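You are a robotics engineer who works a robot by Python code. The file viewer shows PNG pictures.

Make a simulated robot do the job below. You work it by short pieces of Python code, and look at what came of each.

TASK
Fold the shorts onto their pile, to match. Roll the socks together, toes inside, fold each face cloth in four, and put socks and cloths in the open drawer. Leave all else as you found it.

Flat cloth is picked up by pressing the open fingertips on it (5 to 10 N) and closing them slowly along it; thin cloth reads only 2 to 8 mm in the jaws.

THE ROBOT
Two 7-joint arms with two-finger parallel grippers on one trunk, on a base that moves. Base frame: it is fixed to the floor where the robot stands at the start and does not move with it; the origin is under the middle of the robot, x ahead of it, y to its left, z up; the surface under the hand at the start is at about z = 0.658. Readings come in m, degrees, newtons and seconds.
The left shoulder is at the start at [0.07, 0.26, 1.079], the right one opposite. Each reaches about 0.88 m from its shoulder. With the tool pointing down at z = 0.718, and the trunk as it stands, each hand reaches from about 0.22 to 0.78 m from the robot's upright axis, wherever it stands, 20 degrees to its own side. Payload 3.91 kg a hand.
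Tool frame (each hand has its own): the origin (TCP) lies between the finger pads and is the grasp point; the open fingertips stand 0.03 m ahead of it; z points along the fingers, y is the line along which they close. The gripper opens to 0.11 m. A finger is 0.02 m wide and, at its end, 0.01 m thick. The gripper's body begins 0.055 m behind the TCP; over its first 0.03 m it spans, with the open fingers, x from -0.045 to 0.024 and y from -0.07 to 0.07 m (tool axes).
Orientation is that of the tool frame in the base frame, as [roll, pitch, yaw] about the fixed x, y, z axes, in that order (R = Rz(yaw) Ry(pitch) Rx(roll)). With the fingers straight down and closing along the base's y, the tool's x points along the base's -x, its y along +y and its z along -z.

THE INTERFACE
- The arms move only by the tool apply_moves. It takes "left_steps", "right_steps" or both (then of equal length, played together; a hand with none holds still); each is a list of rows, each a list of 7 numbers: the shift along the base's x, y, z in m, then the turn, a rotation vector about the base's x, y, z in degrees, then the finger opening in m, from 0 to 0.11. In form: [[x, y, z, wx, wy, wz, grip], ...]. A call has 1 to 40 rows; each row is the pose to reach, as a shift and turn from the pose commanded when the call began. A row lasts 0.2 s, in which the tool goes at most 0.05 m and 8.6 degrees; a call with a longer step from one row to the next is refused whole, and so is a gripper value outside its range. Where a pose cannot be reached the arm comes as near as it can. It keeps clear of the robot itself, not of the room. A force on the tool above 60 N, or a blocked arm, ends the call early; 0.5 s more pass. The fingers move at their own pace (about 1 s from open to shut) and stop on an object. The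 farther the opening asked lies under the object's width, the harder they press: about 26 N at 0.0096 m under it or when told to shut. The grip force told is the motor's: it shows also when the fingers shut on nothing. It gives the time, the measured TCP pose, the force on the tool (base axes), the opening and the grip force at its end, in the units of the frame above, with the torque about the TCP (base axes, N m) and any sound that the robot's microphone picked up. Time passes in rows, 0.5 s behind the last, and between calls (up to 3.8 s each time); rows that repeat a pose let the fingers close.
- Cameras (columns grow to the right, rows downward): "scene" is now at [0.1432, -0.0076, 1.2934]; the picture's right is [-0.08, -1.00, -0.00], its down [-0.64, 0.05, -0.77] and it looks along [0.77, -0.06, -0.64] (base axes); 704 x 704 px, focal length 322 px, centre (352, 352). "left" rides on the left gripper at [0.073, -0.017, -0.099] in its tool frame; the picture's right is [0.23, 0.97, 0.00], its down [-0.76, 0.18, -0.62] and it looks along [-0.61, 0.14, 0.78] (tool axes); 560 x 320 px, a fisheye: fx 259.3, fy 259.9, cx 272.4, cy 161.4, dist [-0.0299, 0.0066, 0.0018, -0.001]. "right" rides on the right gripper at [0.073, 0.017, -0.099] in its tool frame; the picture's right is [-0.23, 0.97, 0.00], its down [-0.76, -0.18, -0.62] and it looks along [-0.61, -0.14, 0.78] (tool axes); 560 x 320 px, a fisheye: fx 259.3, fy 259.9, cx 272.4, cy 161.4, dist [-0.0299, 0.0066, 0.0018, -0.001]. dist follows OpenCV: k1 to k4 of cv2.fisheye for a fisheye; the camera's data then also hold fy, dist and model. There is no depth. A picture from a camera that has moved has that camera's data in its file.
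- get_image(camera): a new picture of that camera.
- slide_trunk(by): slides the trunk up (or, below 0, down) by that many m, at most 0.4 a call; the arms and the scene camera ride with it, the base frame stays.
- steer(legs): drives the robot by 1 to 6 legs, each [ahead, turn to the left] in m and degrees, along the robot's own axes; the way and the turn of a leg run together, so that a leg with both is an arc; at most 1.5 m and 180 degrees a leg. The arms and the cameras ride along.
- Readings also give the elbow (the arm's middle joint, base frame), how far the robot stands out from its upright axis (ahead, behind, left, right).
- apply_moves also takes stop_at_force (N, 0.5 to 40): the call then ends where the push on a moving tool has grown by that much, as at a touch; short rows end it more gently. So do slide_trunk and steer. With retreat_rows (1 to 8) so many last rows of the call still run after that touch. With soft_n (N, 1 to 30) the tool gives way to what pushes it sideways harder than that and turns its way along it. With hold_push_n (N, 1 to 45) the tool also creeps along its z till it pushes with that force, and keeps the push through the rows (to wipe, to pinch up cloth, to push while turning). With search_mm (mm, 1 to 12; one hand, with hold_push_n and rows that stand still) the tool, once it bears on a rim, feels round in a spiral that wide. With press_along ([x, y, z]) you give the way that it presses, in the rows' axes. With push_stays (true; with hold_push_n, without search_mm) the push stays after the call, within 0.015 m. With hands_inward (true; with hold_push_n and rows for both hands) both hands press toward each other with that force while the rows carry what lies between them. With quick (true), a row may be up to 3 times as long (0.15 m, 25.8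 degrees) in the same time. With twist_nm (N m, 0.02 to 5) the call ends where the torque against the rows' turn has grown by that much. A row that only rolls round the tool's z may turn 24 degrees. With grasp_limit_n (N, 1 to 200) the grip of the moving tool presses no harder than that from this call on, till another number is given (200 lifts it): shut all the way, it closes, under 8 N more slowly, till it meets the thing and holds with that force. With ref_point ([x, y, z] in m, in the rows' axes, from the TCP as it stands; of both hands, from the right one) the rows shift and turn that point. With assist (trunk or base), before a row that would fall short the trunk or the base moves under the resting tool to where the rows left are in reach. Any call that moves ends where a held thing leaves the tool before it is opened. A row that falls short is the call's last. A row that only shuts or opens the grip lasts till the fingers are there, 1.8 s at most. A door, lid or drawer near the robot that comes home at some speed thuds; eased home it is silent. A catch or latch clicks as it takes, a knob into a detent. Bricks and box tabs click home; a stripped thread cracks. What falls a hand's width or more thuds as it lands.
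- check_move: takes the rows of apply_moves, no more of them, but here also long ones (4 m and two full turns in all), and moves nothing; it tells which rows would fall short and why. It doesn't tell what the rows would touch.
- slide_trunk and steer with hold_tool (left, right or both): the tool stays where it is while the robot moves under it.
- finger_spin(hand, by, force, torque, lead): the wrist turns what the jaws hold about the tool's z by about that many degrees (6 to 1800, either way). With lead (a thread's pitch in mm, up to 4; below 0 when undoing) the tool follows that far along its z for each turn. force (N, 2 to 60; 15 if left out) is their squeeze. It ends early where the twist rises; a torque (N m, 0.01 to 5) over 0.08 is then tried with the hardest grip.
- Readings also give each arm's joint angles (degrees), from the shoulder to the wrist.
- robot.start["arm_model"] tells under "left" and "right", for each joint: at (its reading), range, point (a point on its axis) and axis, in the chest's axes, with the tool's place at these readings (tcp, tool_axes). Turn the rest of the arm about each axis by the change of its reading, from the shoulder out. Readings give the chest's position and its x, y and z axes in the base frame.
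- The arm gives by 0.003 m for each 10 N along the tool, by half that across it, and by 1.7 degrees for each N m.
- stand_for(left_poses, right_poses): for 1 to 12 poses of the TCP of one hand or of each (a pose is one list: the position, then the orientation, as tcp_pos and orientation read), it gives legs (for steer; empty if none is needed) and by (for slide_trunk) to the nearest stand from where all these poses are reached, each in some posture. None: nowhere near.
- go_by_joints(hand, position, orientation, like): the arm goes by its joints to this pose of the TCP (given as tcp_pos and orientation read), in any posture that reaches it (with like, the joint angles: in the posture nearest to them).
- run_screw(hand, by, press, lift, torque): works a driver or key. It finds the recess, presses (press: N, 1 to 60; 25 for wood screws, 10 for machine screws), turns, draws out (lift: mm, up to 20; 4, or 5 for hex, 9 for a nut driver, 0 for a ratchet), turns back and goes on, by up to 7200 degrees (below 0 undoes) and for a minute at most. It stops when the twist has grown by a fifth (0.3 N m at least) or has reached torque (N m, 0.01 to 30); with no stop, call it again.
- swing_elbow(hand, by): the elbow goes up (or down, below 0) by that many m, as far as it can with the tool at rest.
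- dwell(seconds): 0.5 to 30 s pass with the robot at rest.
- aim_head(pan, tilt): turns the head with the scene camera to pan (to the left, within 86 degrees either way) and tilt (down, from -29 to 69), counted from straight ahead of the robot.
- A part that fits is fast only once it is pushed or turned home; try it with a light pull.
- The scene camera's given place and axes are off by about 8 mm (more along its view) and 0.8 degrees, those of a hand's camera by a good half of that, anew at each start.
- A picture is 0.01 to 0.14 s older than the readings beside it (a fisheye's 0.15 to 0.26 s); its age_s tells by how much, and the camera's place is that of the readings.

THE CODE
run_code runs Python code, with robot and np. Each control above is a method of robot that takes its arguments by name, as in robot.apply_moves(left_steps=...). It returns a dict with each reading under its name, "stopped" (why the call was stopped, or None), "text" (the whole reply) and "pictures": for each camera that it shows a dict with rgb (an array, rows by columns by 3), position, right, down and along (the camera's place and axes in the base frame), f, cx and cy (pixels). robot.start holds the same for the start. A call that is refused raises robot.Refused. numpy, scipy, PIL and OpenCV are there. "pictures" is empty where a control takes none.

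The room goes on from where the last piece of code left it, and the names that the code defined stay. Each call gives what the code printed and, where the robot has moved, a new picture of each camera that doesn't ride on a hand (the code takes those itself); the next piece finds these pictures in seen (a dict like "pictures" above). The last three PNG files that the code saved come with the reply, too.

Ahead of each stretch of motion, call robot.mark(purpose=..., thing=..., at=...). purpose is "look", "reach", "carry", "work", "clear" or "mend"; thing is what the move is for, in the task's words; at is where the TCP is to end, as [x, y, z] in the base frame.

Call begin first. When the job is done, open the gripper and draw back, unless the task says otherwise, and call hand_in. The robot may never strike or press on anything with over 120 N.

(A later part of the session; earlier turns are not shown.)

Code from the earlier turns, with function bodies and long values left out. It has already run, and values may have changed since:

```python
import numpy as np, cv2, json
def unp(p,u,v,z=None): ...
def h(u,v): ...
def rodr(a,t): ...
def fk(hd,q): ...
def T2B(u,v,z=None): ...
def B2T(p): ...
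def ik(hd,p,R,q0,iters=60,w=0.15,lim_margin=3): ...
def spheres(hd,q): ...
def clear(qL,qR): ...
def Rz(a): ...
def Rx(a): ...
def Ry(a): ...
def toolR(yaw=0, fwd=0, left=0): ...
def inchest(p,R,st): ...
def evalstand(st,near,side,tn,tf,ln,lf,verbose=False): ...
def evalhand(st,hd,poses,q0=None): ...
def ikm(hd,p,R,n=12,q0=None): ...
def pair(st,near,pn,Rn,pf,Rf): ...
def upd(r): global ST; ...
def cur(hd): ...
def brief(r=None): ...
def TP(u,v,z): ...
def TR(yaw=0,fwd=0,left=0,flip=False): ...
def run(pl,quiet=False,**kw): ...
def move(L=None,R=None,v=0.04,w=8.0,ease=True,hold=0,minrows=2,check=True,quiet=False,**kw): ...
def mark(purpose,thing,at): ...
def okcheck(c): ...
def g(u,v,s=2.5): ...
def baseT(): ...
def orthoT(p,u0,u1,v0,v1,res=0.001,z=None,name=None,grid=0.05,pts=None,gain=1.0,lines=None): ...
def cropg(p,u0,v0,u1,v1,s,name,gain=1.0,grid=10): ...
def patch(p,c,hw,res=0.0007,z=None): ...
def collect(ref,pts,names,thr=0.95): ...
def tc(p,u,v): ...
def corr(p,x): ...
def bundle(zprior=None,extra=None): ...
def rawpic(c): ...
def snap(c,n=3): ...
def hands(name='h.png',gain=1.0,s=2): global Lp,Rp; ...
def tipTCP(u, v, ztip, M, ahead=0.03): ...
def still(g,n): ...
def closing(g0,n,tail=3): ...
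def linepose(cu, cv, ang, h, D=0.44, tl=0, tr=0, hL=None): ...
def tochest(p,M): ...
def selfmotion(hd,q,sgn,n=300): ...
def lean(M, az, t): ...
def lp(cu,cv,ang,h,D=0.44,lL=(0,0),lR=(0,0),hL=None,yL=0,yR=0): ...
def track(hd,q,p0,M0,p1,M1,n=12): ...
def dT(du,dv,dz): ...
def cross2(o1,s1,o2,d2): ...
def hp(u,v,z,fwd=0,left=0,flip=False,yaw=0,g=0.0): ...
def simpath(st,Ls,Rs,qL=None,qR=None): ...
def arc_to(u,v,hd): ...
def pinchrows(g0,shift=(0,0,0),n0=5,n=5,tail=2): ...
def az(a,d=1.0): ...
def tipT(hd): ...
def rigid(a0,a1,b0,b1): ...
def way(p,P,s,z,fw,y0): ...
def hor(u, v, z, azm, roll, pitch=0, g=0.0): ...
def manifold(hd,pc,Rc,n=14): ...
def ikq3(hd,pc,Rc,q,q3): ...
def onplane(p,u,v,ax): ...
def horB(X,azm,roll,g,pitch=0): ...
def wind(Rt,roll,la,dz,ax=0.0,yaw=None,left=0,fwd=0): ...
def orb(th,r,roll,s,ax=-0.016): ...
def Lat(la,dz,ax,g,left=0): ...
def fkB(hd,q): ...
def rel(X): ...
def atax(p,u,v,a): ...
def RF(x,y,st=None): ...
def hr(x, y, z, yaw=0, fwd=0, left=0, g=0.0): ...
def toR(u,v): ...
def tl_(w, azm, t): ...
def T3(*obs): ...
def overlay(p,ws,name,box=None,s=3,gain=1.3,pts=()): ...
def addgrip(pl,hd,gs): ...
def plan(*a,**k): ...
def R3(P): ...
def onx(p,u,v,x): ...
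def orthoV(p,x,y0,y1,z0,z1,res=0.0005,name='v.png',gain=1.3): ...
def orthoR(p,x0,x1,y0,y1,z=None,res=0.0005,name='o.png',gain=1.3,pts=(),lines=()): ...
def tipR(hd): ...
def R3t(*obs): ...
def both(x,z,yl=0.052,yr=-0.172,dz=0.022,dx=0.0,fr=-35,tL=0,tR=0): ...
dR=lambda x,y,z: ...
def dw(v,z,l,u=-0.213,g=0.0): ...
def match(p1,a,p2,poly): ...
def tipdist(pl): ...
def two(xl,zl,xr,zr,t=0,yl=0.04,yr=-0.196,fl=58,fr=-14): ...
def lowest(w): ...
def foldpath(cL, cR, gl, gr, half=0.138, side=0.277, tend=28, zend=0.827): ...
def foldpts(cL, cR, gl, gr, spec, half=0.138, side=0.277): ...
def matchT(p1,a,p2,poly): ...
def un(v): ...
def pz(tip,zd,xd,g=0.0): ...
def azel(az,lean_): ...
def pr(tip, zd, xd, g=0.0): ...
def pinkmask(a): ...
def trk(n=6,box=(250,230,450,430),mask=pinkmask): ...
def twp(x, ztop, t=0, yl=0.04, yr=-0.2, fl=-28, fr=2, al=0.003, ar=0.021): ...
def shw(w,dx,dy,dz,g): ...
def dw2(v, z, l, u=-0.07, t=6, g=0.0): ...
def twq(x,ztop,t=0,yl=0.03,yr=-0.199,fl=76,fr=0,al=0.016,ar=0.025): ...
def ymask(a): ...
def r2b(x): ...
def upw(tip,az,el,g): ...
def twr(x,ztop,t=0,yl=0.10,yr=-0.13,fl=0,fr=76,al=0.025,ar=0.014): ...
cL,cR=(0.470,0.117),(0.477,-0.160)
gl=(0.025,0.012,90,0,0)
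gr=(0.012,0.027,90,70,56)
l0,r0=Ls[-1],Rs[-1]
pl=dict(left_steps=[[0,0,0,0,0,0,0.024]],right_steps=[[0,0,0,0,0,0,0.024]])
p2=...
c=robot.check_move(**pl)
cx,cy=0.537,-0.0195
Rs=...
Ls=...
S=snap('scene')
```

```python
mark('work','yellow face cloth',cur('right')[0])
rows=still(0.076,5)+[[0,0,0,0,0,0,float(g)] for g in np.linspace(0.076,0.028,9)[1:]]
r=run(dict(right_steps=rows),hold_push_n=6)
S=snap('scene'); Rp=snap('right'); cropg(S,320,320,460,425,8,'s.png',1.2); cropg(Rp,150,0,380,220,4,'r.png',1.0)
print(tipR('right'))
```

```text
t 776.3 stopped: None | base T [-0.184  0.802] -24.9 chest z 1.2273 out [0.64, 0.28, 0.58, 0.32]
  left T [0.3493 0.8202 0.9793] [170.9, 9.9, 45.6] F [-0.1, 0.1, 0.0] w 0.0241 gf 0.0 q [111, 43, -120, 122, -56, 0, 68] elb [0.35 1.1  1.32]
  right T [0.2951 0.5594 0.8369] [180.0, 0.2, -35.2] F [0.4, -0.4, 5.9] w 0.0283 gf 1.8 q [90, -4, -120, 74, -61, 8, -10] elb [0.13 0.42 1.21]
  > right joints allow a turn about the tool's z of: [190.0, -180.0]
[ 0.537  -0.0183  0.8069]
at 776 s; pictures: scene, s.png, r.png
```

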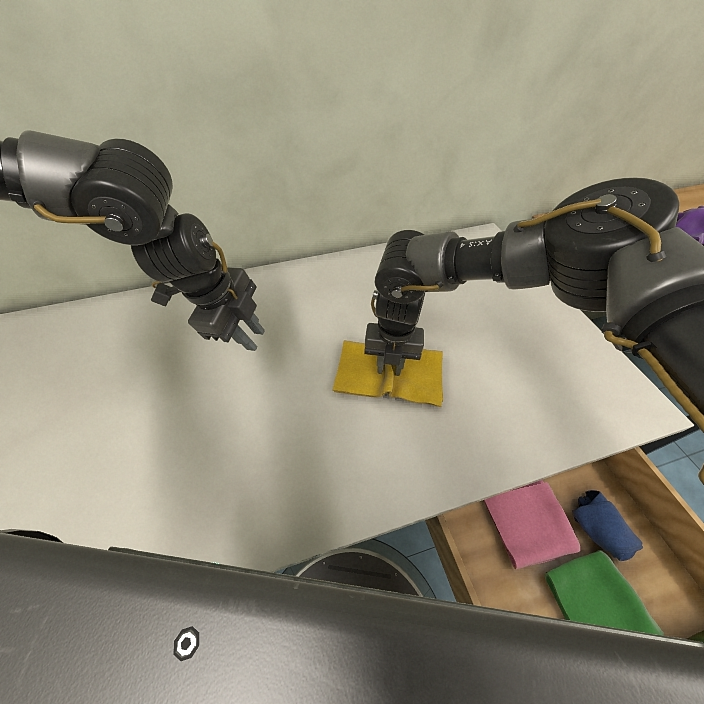

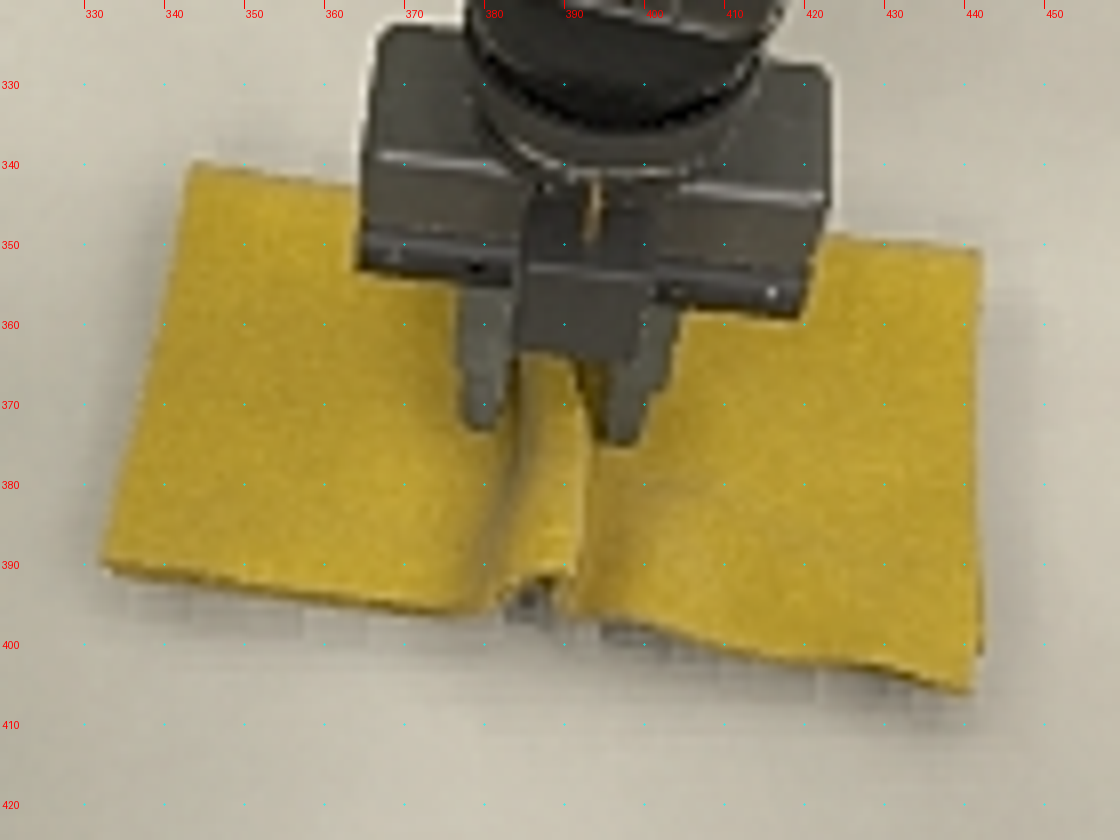

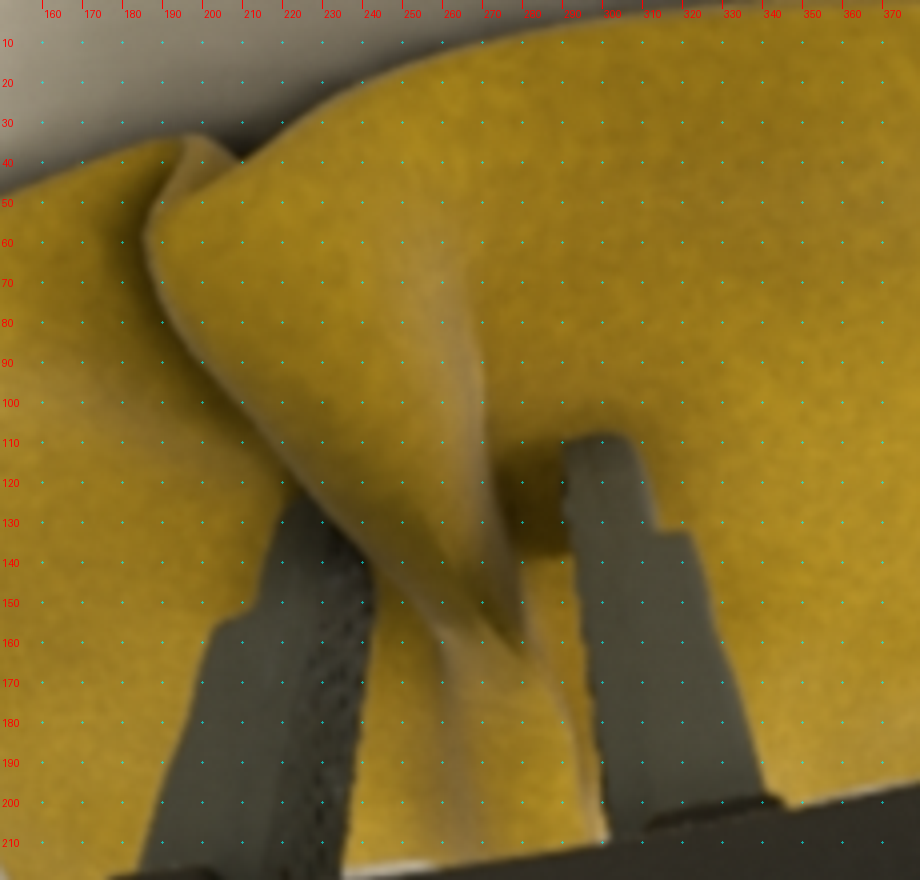

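```python
rows=[[0,0,0,0,0,0,float(g)] for g in (0.024,0.02,0.015,0.01,0.005,0.0,0.0,0.0,0.0)]
r=run(dict(right_steps=rows),hold_push_n=4.5,grasp_limit_n=6)
S=snap('scene'); Rp=snap('right'); cropg(S,320,320,460,425,8,'s.png',1.2); cropg(Rp,150,0,380,220,4,'r.png',1.0)
print(tipR('right'))
```

```text
t 779.1 stopped: None | base T [-0.184  0.802] -24.9 chest z 1.2274 out [0.64, 0.28, 0.58, 0.32]
  left T [0.3494 0.8203 0.9793] [170.9, 9.9, 45.6] F [0.0, 0.1, -0.2] w 0.0241 gf 0.1 q [111, 43, -120, 122, -56, 0, 68] elb [0.35 1.1  1.32]
  right T [0.2952 0.5589 0.8376] [-179.8, 0.5, -35.2] F [-0.5, 0.8, 4.9] w 0.0147 gf 5.6 q [90, -4, -120, 74, -61, 8, -10] elb [0.13 0.42 1.21]
  > right joints allow a turn about the tool's z of: [190.0, -180.0]
[ 0.5371 -0.0187  0.8076]
at 779 s; pictures: scene, s.png, r.png
```

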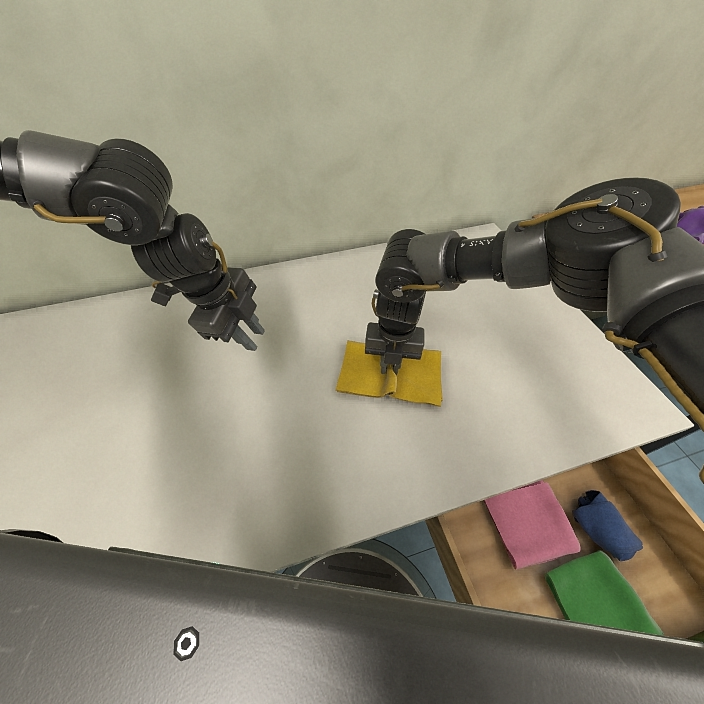

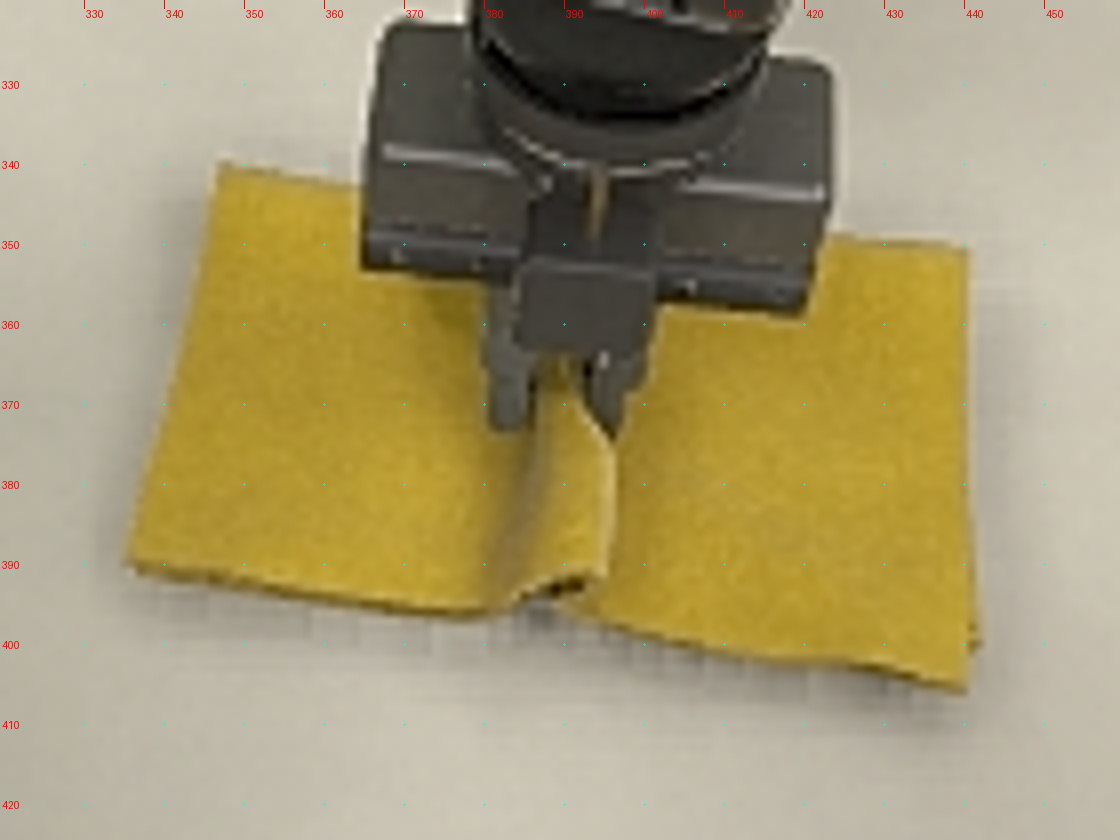

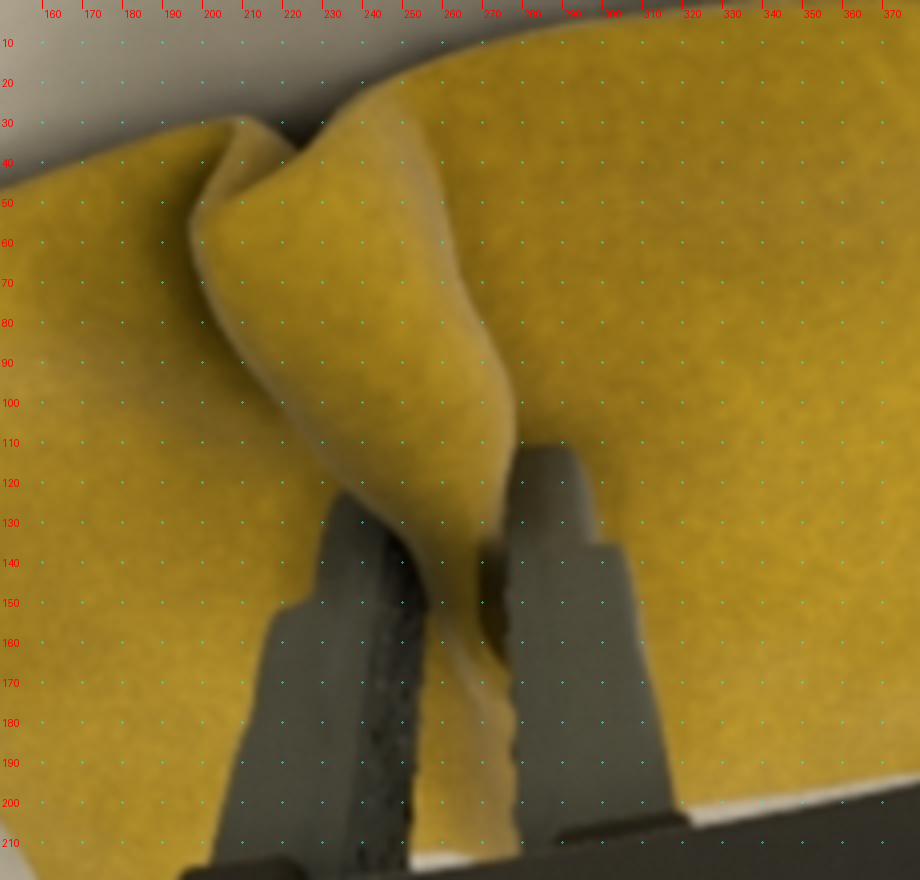

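```python
Rs=[hr(cx,cy,0.812,yaw=-0.3),hr(cx,cy,0.86,yaw=-0.3),hr(cx-0.005,cy,0.925,yaw=3),hr(0.49,-0.04,0.962,yaw=27),hr(0.43,-0.07,0.97,yaw=52)]
p1=plan(None,Rs,v=0.016,w=6)
pl=dict(right_steps=[[0,0,0.002,0,0,0,0.0],[0,0,0.004,0,0,0,0.0]]+[r_ for r_ in p1['right_steps'] if r_[2]>0.005])
c=robot.check_move(**pl); print(len(pl['right_steps']),c['text'][:200])
mark('work','yellow face cloth',Rs[-1][0])
r=run(pl)
S=snap('scene'); Rp=snap('right'); cropg(S,360,300,500,450,7,'s.png',1.3); cropg(Rp,130,0,400,220,4,'r.png',1.0)
```

```text
20 every row is in reach
t 783.6 stopped: None | base T [-0.184  0.802] -24.9 chest z 1.2278 out [0.53, 0.28, 0.58, 0.36]
  left T [0.3495 0.82   0.9792] [170.9, 9.9, 45.6] F [0.0, 0.1, 0.0] w 0.0241 gf 0.0 q [111, 43, -120, 122, -56, 0, 68] elb [0.35 1.1  1.32]
  right T [0.176  0.5576 0.9981] [179.7, -0.1, 17.1] F [-0.5, 0.2, -0.4] w 0.0109 gf 5.4 q [111, 9, -111, 117, -65, 11, -35] elb [0.08 0.36 1.36]
  > right joints allow a turn about the tool's z of: [210.0, -140.0]
at 784 s; pictures: scene, s.png, r.png
```

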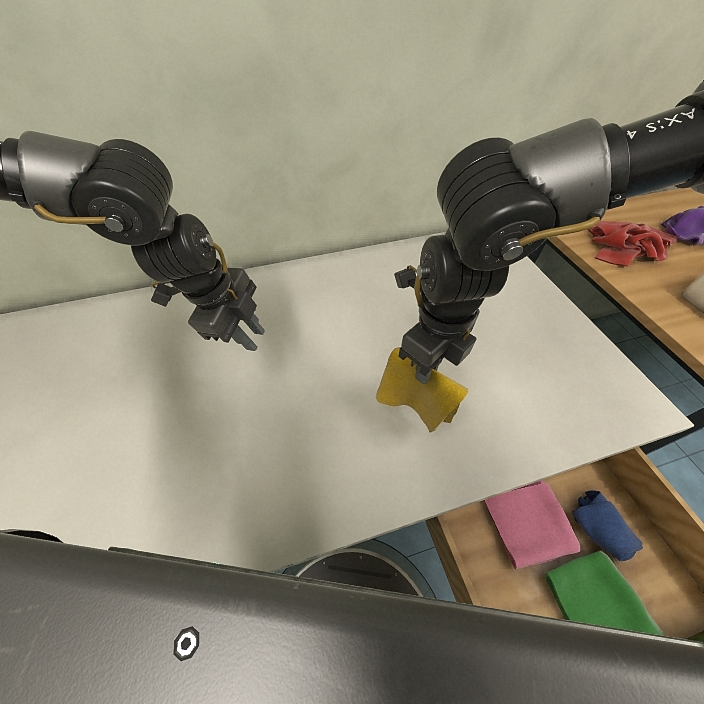

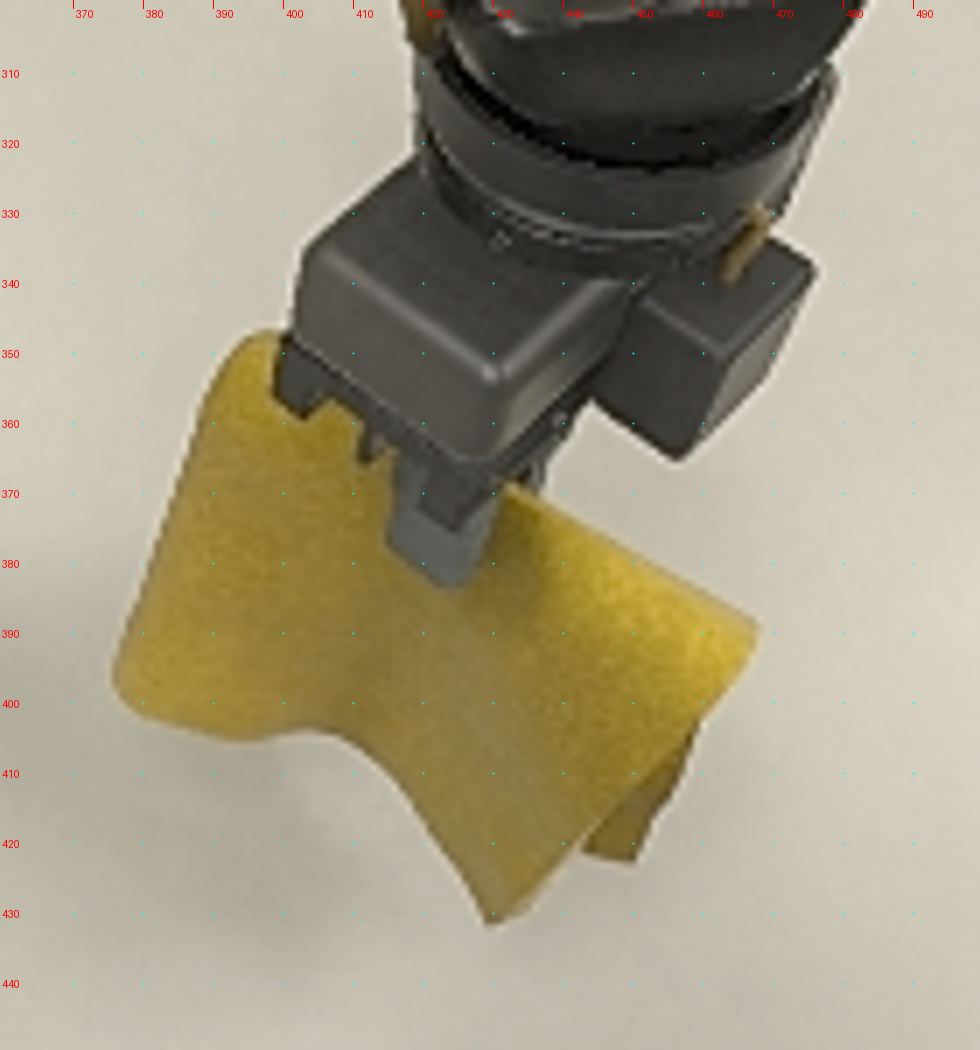

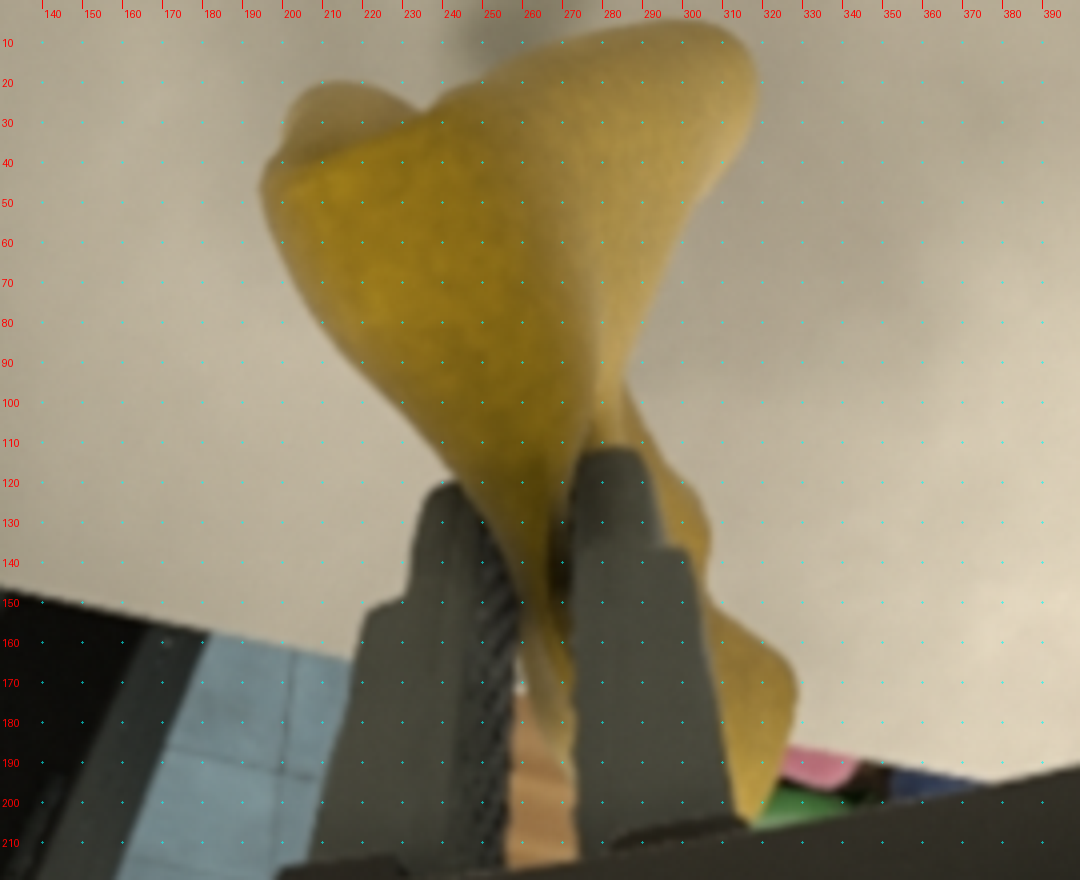

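```python
mark('carry','yellow face cloth',dw(0.44,0.69,33,-0.21)[0])
r=upd(robot.steer(legs=[[-0.032,-36.5]])); brief(r)
S=snap('scene',2); cropg(S,360,300,500,450,7,'s.png',1.3)
orthoT(S,-0.34,0.02,0.30,0.70,res=0.0005,z=0.755,name='o.png',gain=1.4)
print(tipT('right'))
Rs=[dw(0.50,0.935,22,-0.17),dw(0.58,0.89,44,-0.208),dw(0.618,0.85,48,-0.21),dw(0.618,0.797,46,-0.21),dw(0.595,0.786,45,-0.21),dw(0.555,0.778,43,-0.21),dw(0.52,0.745,41,-0.21),dw(0.5,0.708,38,-0.21),dw(0.475,0.70,36,-0.21),dw(0.44,0.692,33,-0.21)]
pl=plan(None,Rs,v=0.02,w=7); c=robot.check_move(**pl); print(len(pl['right_steps']),c['text'][:400])
Lc=(cur('left')[0],cur('left')[1],0.024)
simpath((*baseT(),1.228),[Lc]*len(Rs),Rs,np.array([111,43,-120,122,-56,0,68.]),np.array([111,9,-111,117,-65,11,-35.]))
```

```text
t 786.6 stopped: None | base T [-0.206  0.824] -61.3 chest z 1.2278 out [0.53, 0.28, 0.57, 0.36]
  left T [0.2343 0.523  0.9794] [170.9, 9.9, 9.3] F [0.1, -0.1, -0.1] w 0.0241 gf 0.1 q [111, 43, -120, 122, -57, 0, 68] elb [0.4  0.75 1.32]
  right T [-0.0613  0.414   0.9981] [179.8, -0.1, -19.1] F [-0.1, 0.3, -0.5] w 0.0109 gf 5.6 q [111, 9, -111, 117, -65, 11, -35] elb [-0.25  0.31  1.36]
[-0.06126101  0.41391483  0.96810023]
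30 every row is in reach
 l [111, 42, -120, 122, -56, 0, 68] e0.000/0 d0.387 elb[0.4  0.75 1.32] r [101, 26, -111, 134, -56, 13, -44] e0.000/0 d0.332 elb[-0.36  0.27  1.29] [0.277 0.128]
 l [111, 42, -120, 122, -56, 0, 68] e0.000/0 d0.387 elb[0.4  0.75 1.32] r [86, 33, -114, 133, -47, 16, -55] e0.000/0 d0.338 elb[-0.4   0.26  1.19] [0.308 0.073]
 l [111, 42, -120, 122, -56, 0, 68] e0.000/0 d0.387 elb[0.4  0.75 1.32] r [77, 30, -116, 130, -45, 11, -58] e0.000/0 d0.351 elb[-0.39  0.27  1.14] [0.315 0.04 ]
 l [111, 42, -120, 122, -56, 0, 68] e0.000/0 d0.387 elb[0.4  0.75 1.32] r [72, 28, -119, 124, -44, 7, -65] e0.000/0 d0.382 elb[-0.38  0.28  1.11] [0.328 0.039]
 l [111, 42, -120, 122, -56, 0, 68] e0.000/0 d0.387 elb[0.4  0.75 1.32] r [72, 29, -120, 120, -45, 10, -68] e0.000/0 d0.398 elb[-0.39  0.28  1.11] [0.331 0.059]
 l [111, 42, -120, 122, -56, 0, 68] e0.000/0 d0.387 elb[0.4  0.75 1.32] r [75, 31, -120, 116, -46, 13, -72] e0.000/0 d0.418 elb[-0.4   0.27  1.12] [0.337 0.093]
 l [111, 42, -120, 122, -56, 0, 68] e0.000/0 d0.387 elb[0.4  0.75 1.32] r [74, 30, -122, 107, -46, 16, -79] e0.000/0 d0.454 elb[-0.39  0.28  1.12] [0.352 0.123]
 l [111, 42, -120, 122, -56, 0, 68] e0.000/0 d0.387 elb[0.4  0.75 1.32] r [71, 28, -124, 101, -45, 14, -83] e0.000/0 d0.481 elb[-0.38  0.28  1.1 ] [0.368 0.138]
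 l [111, 42, -120, 122, -56, 0, 68] e0.000/0 d0.387 elb[0.4  0.75 1.32] r [72, 28, -125, 97, -46, 15, -85] e0.000/0 d0.495 elb[-0.38  0.28  1.11] [0.376 0.156]
 l [111, 42, -120, 122, -56, 0, 68] e0.000/0 d0.387 elb[0.4  0.75 1.32] r [73, 28, -126, 93, -46, 16, -88] e0.000/0 d0.511 elb[-0.38  0.28  1.11] [0.387 0.182]
at 788 s; pictures: scene, s.png, o.png
```

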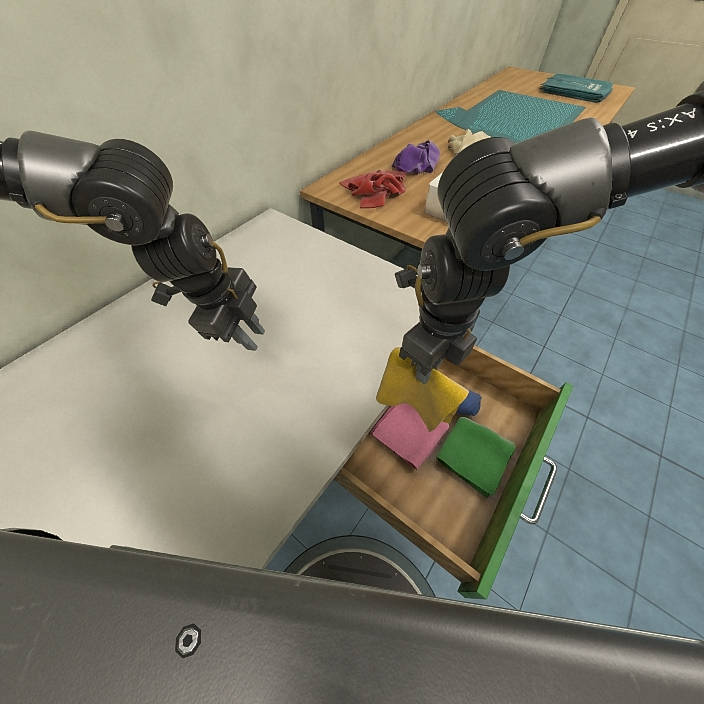

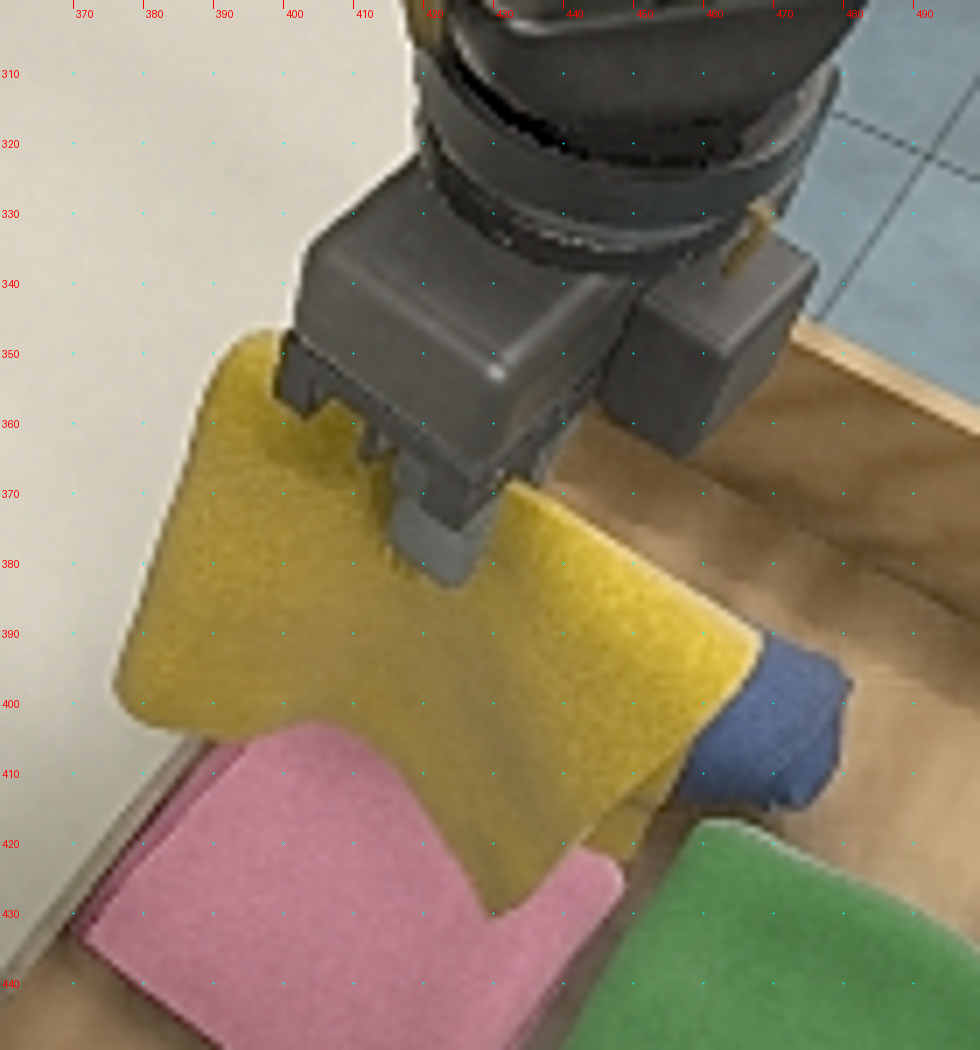

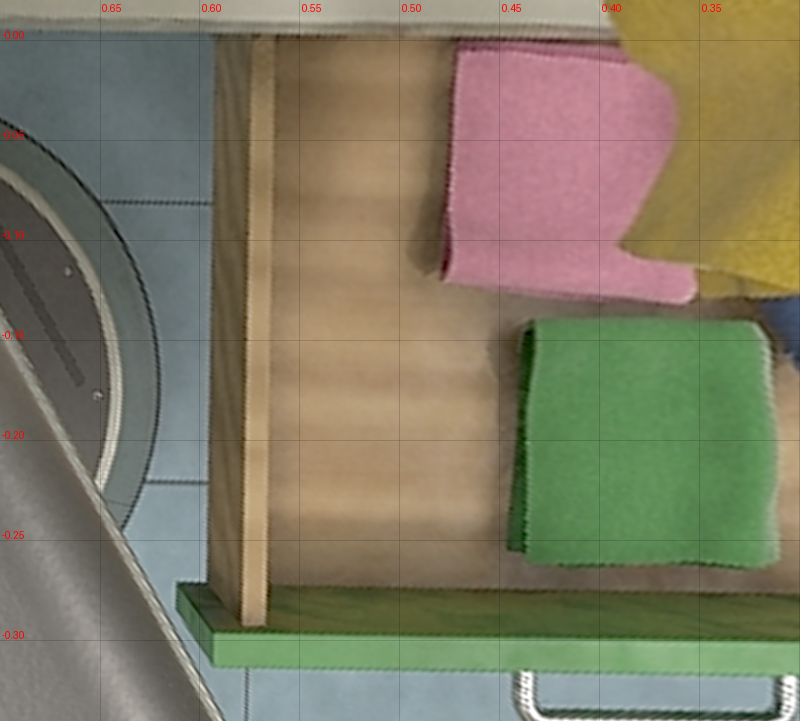

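```python
Rs=[dw(0.50,0.935,22,-0.17),dw(0.58,0.89,44,-0.206),dw(0.616,0.85,48,-0.208),dw(0.616,0.80,46,-0.208),dw(0.595,0.787,45,-0.208),dw(0.555,0.779,43,-0.208)]
pl=plan(None,Rs,v=0.02,w=7); c=robot.check_move(**pl); print(len(pl['right_steps']),c['text'][:400])
if okcheck(c):
    r=run(pl)
    S=snap('scene'); Rp=snap('right'); cropg(S,360,440,540,620,6,'s.png',1.4); cropg(Rp,60,0,500,230,2.5,'r.png',1.2)
```

```text
22 every row is in reach
t 792.7 stopped: None | base T [-0.206  0.824] -61.3 chest z 1.2275 out [0.53, 0.28, 0.58, 0.5]
  left T [0.2347 0.5231 0.9792] [170.9, 9.9, 9.3] F [-0.2, 0.0, -0.1] w 0.0241 gf 0.0 q [111, 43, -120, 122, -57, 0, 68] elb [0.4  0.75 1.32]
  right T [-0.2073  0.5348  0.8015] [-136.9, 0.2, -9.9] F [0.0, 1.1, -0.2] w 0.0109 gf 4.8 q [75, 30, -121, 116, -46, 13, -71] elb [-0.39  0.27  1.12]
  > right joints allow a turn about the tool's z of: [240.0, -100.0]
at 793 s; pictures: scene, s.png, r.png
```

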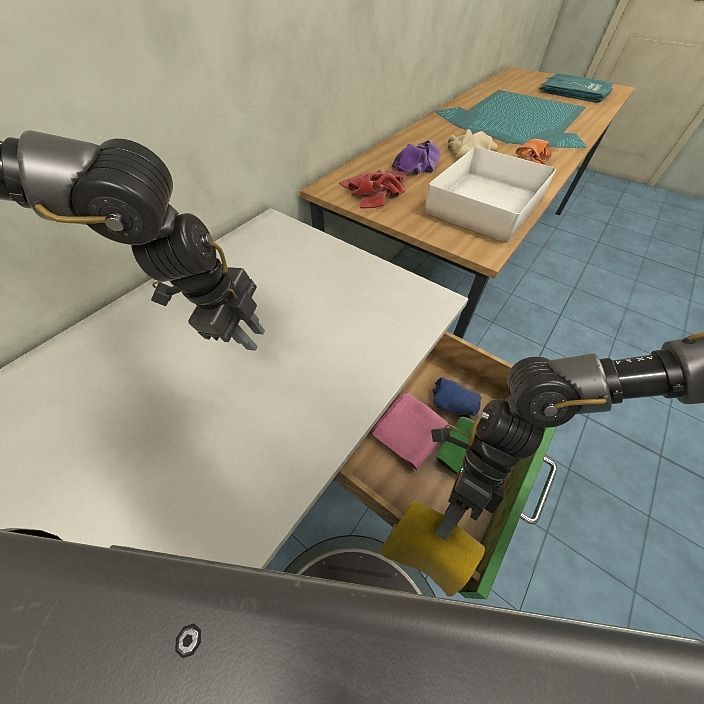

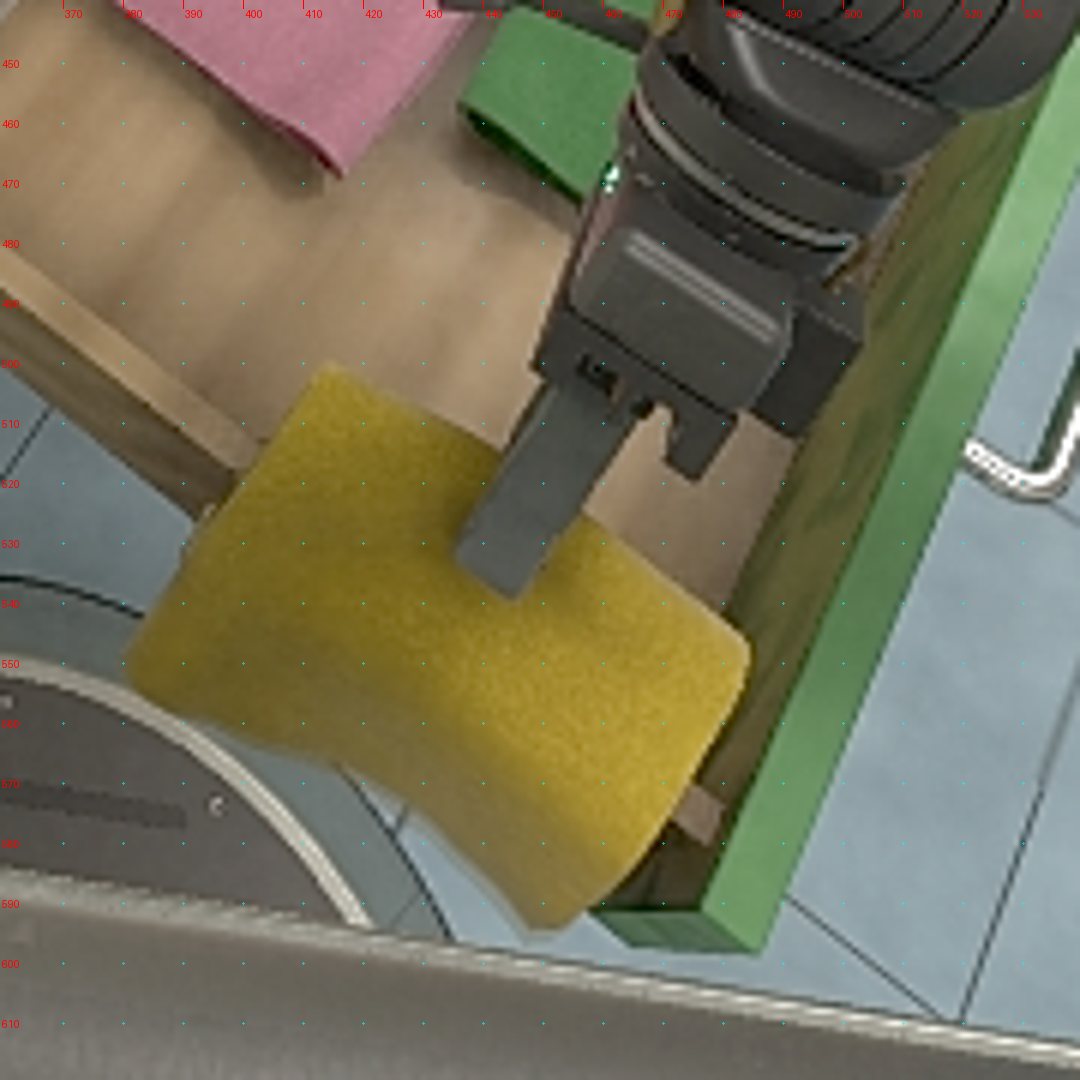

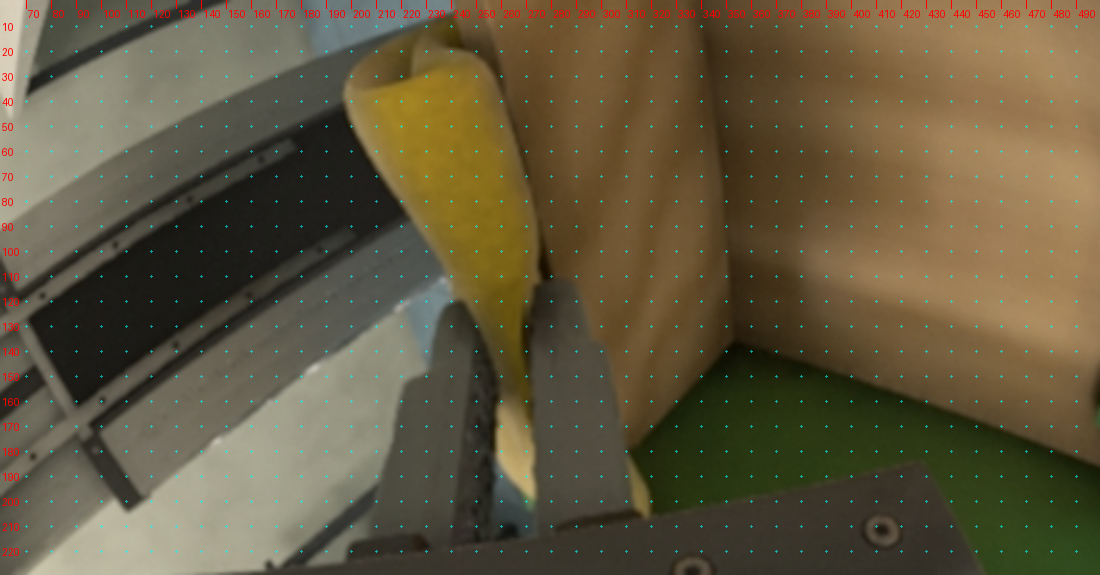

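```python
Rs=[dw(0.52,0.746,41,-0.208),dw(0.5,0.709,38,-0.208),dw(0.476,0.70,36,-0.208),dw(0.454,0.695,34,-0.208)]
pl=plan(None,Rs,v=0.015,w=7); c=robot.check_move(**pl); print(len(pl['right_steps']),c['text'][:400])
if okcheck(c):
    r=run(pl)
    S=snap('scene'); Rp=snap('right'); cropg(S,360,420,540,600,6,'s.png',1.4); cropg(Rp,60,0,500,230,2.5,'r.png',1.2)
    orthoT(S,-0.32,0.02,0.22,0.60,res=0.0004,z=0.675,name='o.png',gain=1.4)
```

```text
11 every row is in reach
t 796.8 stopped: None | base T [-0.206  0.824] -61.3 chest z 1.2283 out [0.53, 0.28, 0.58, 0.5]
  left T [0.2347 0.5231 0.9792] [170.9, 9.9, 9.3] F [0.0, -0.1, 0.0] w 0.0241 gf 0.1 q [111, 43, -120, 122, -56, 0, 68] elb [0.4  0.75 1.32]
  right T [-0.2085  0.4373  0.719 ] [-145.9, -0.1, -9.8] F [0.0, 0.6, -0.2] w 0.0109 gf 5.0 q [73, 28, -126, 95, -45, 16, -87] elb [-0.38  0.28  1.11]
  > right joints allow a turn about the tool's z of: [270.0, -90.0]
at 797 s; pictures: scene, s.png, r.png, o.png
```

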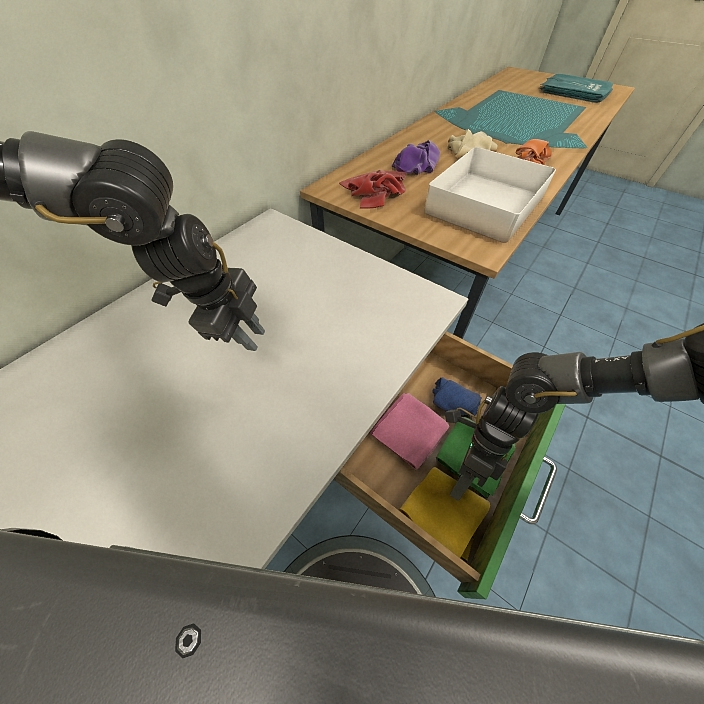

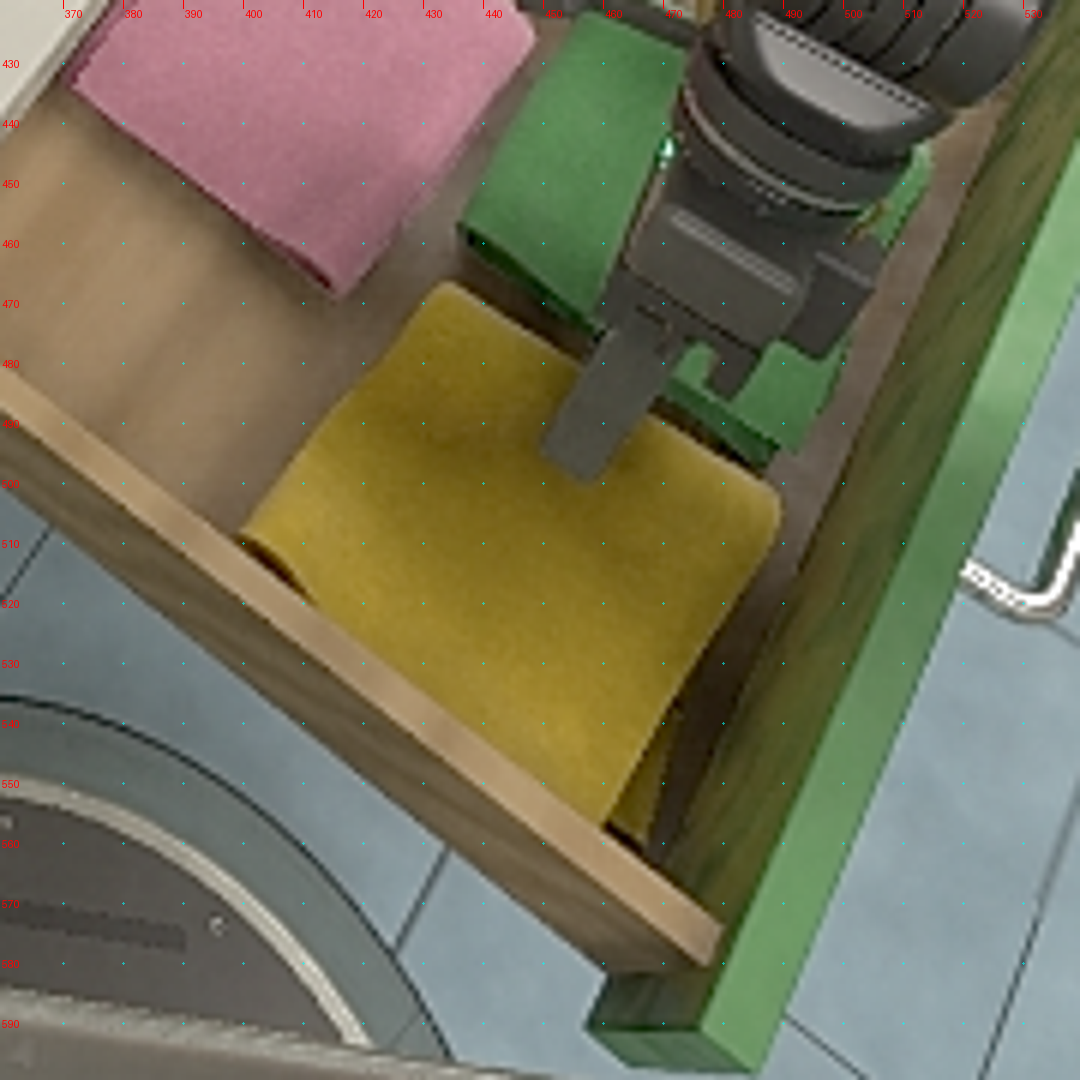

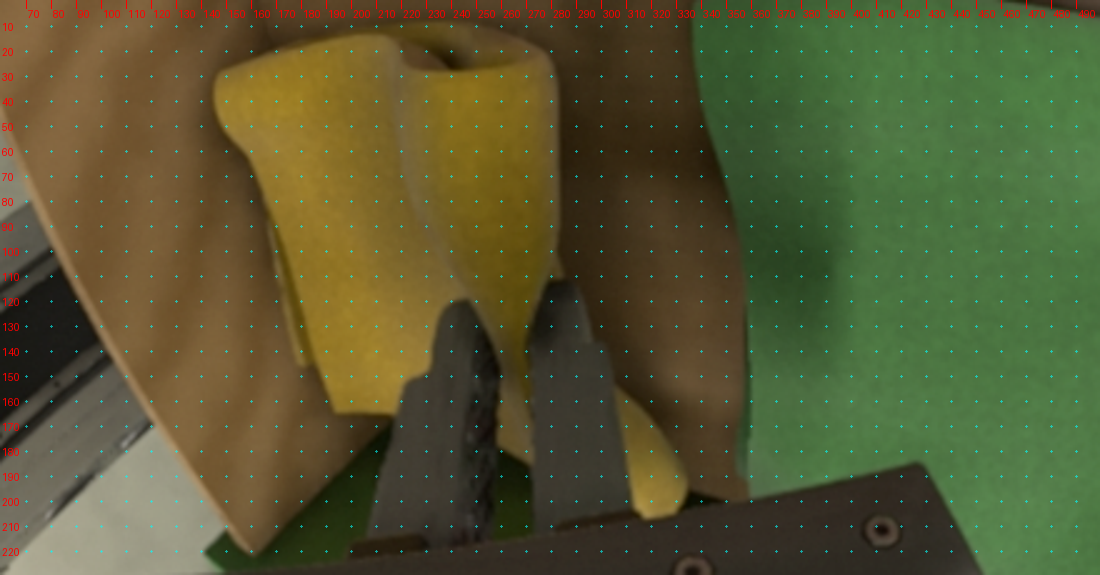

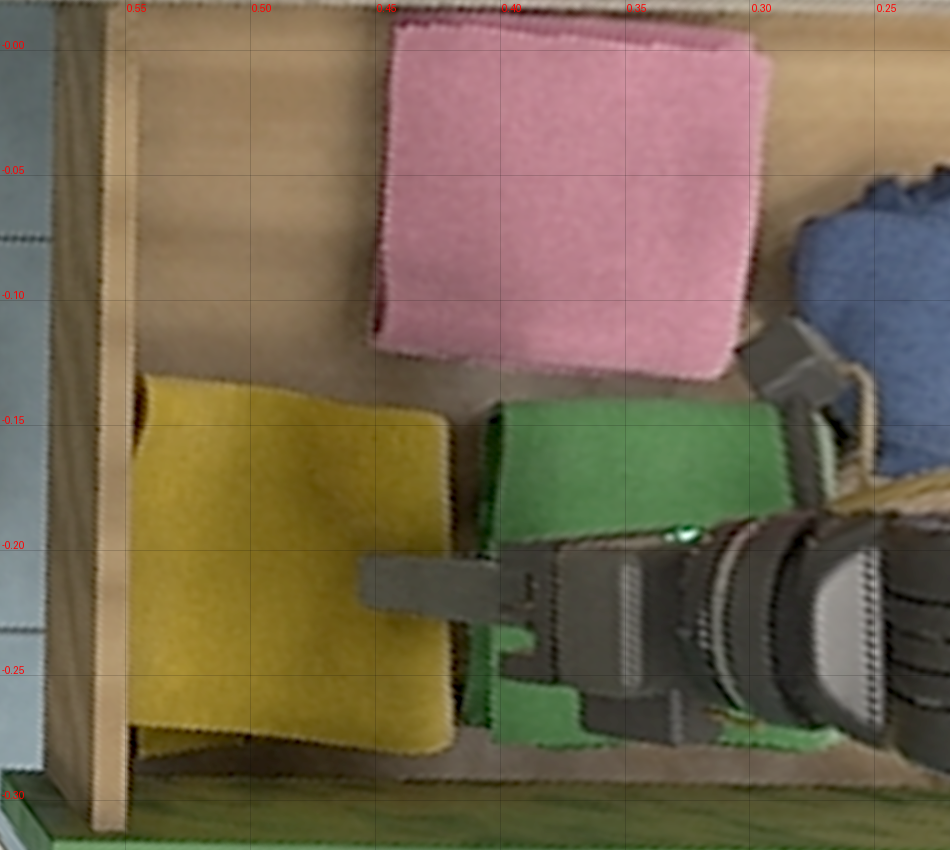

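```python
T3((S,400.5,508.5),(Rp,144,35))
T3((S,433,467),(Rp,278,25))
T3((S,489,502),(Rp,330,200))
print(tipT('right'))
for uv in [(193,164),(179,145)]:
    for z in (0.665,0.675,0.69,0.705):
        print(uv,z,np.round(B2T(unp(Rp,*uv,z)),3))
```

```text
[-0.1314  0.5461  0.695 ] [0.0005 0.0005]
[-0.1461  0.4306  0.6905] [0.0002 0.0002]
[-0.2749  0.4228  0.6794] [0.0014 0.0014]
[-0.20846935  0.45408606  0.69415823]
(193, 164) 0.665 [-0.303  0.62   0.665]
(193, 164) 0.675 [-0.29   0.6    0.675]
(193, 164) 0.69 [-0.269  0.57   0.69 ]
(193, 164) 0.705 [-0.249  0.539  0.705]
(179, 145) 0.665 [-0.275  0.632  0.665]
(179, 145) 0.675 [-0.263  0.611  0.675]
(179, 145) 0.69 [-0.246  0.579  0.69 ]
(179, 145) 0.705 [-0.229  0.547  0.705]
at 797 s; pictures: none, as the robot has not moved
```

```python
r=move(None,[dw(0.439,0.690,34,-0.208)],v=0.008)
S=snap('scene'); Rp=snap('right'); cropg(S,380,440,520,580,7,'s.png',1.5); cropg(Rp,60,0,500,230,2.5,'r.png',1.3)
orthoT(S,-0.32,-0.06,0.32,0.60,res=0.0003,z=0.675,name='o.png',gain=1.4)
```

```text
t 798.2 stopped: None | base T [-0.206  0.824] -61.3 chest z 1.2283 out [0.53, 0.28, 0.58, 0.49]
  left T [0.2347 0.5232 0.9792] [170.9, 9.9, 9.3] F [0.0, -0.1, 0.0] w 0.0241 gf 0.0 q [111, 43, -120, 122, -56, 0, 68] elb [0.4  0.75 1.32]
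  right T [-0.2078  0.4219  0.7151] [-145.9, -0.1, -9.8] F [-0.1, 0.6, -0.2] w 0.0109 gf 5.3 q [73, 27, -126, 91, -45, 18, -89] elb [-0.37  0.28  1.11]
  > right joints allow a turn about the tool's z of: [270.0, -90.0]
at 798 s; pictures: scene, s.png, r.png, o.png
```

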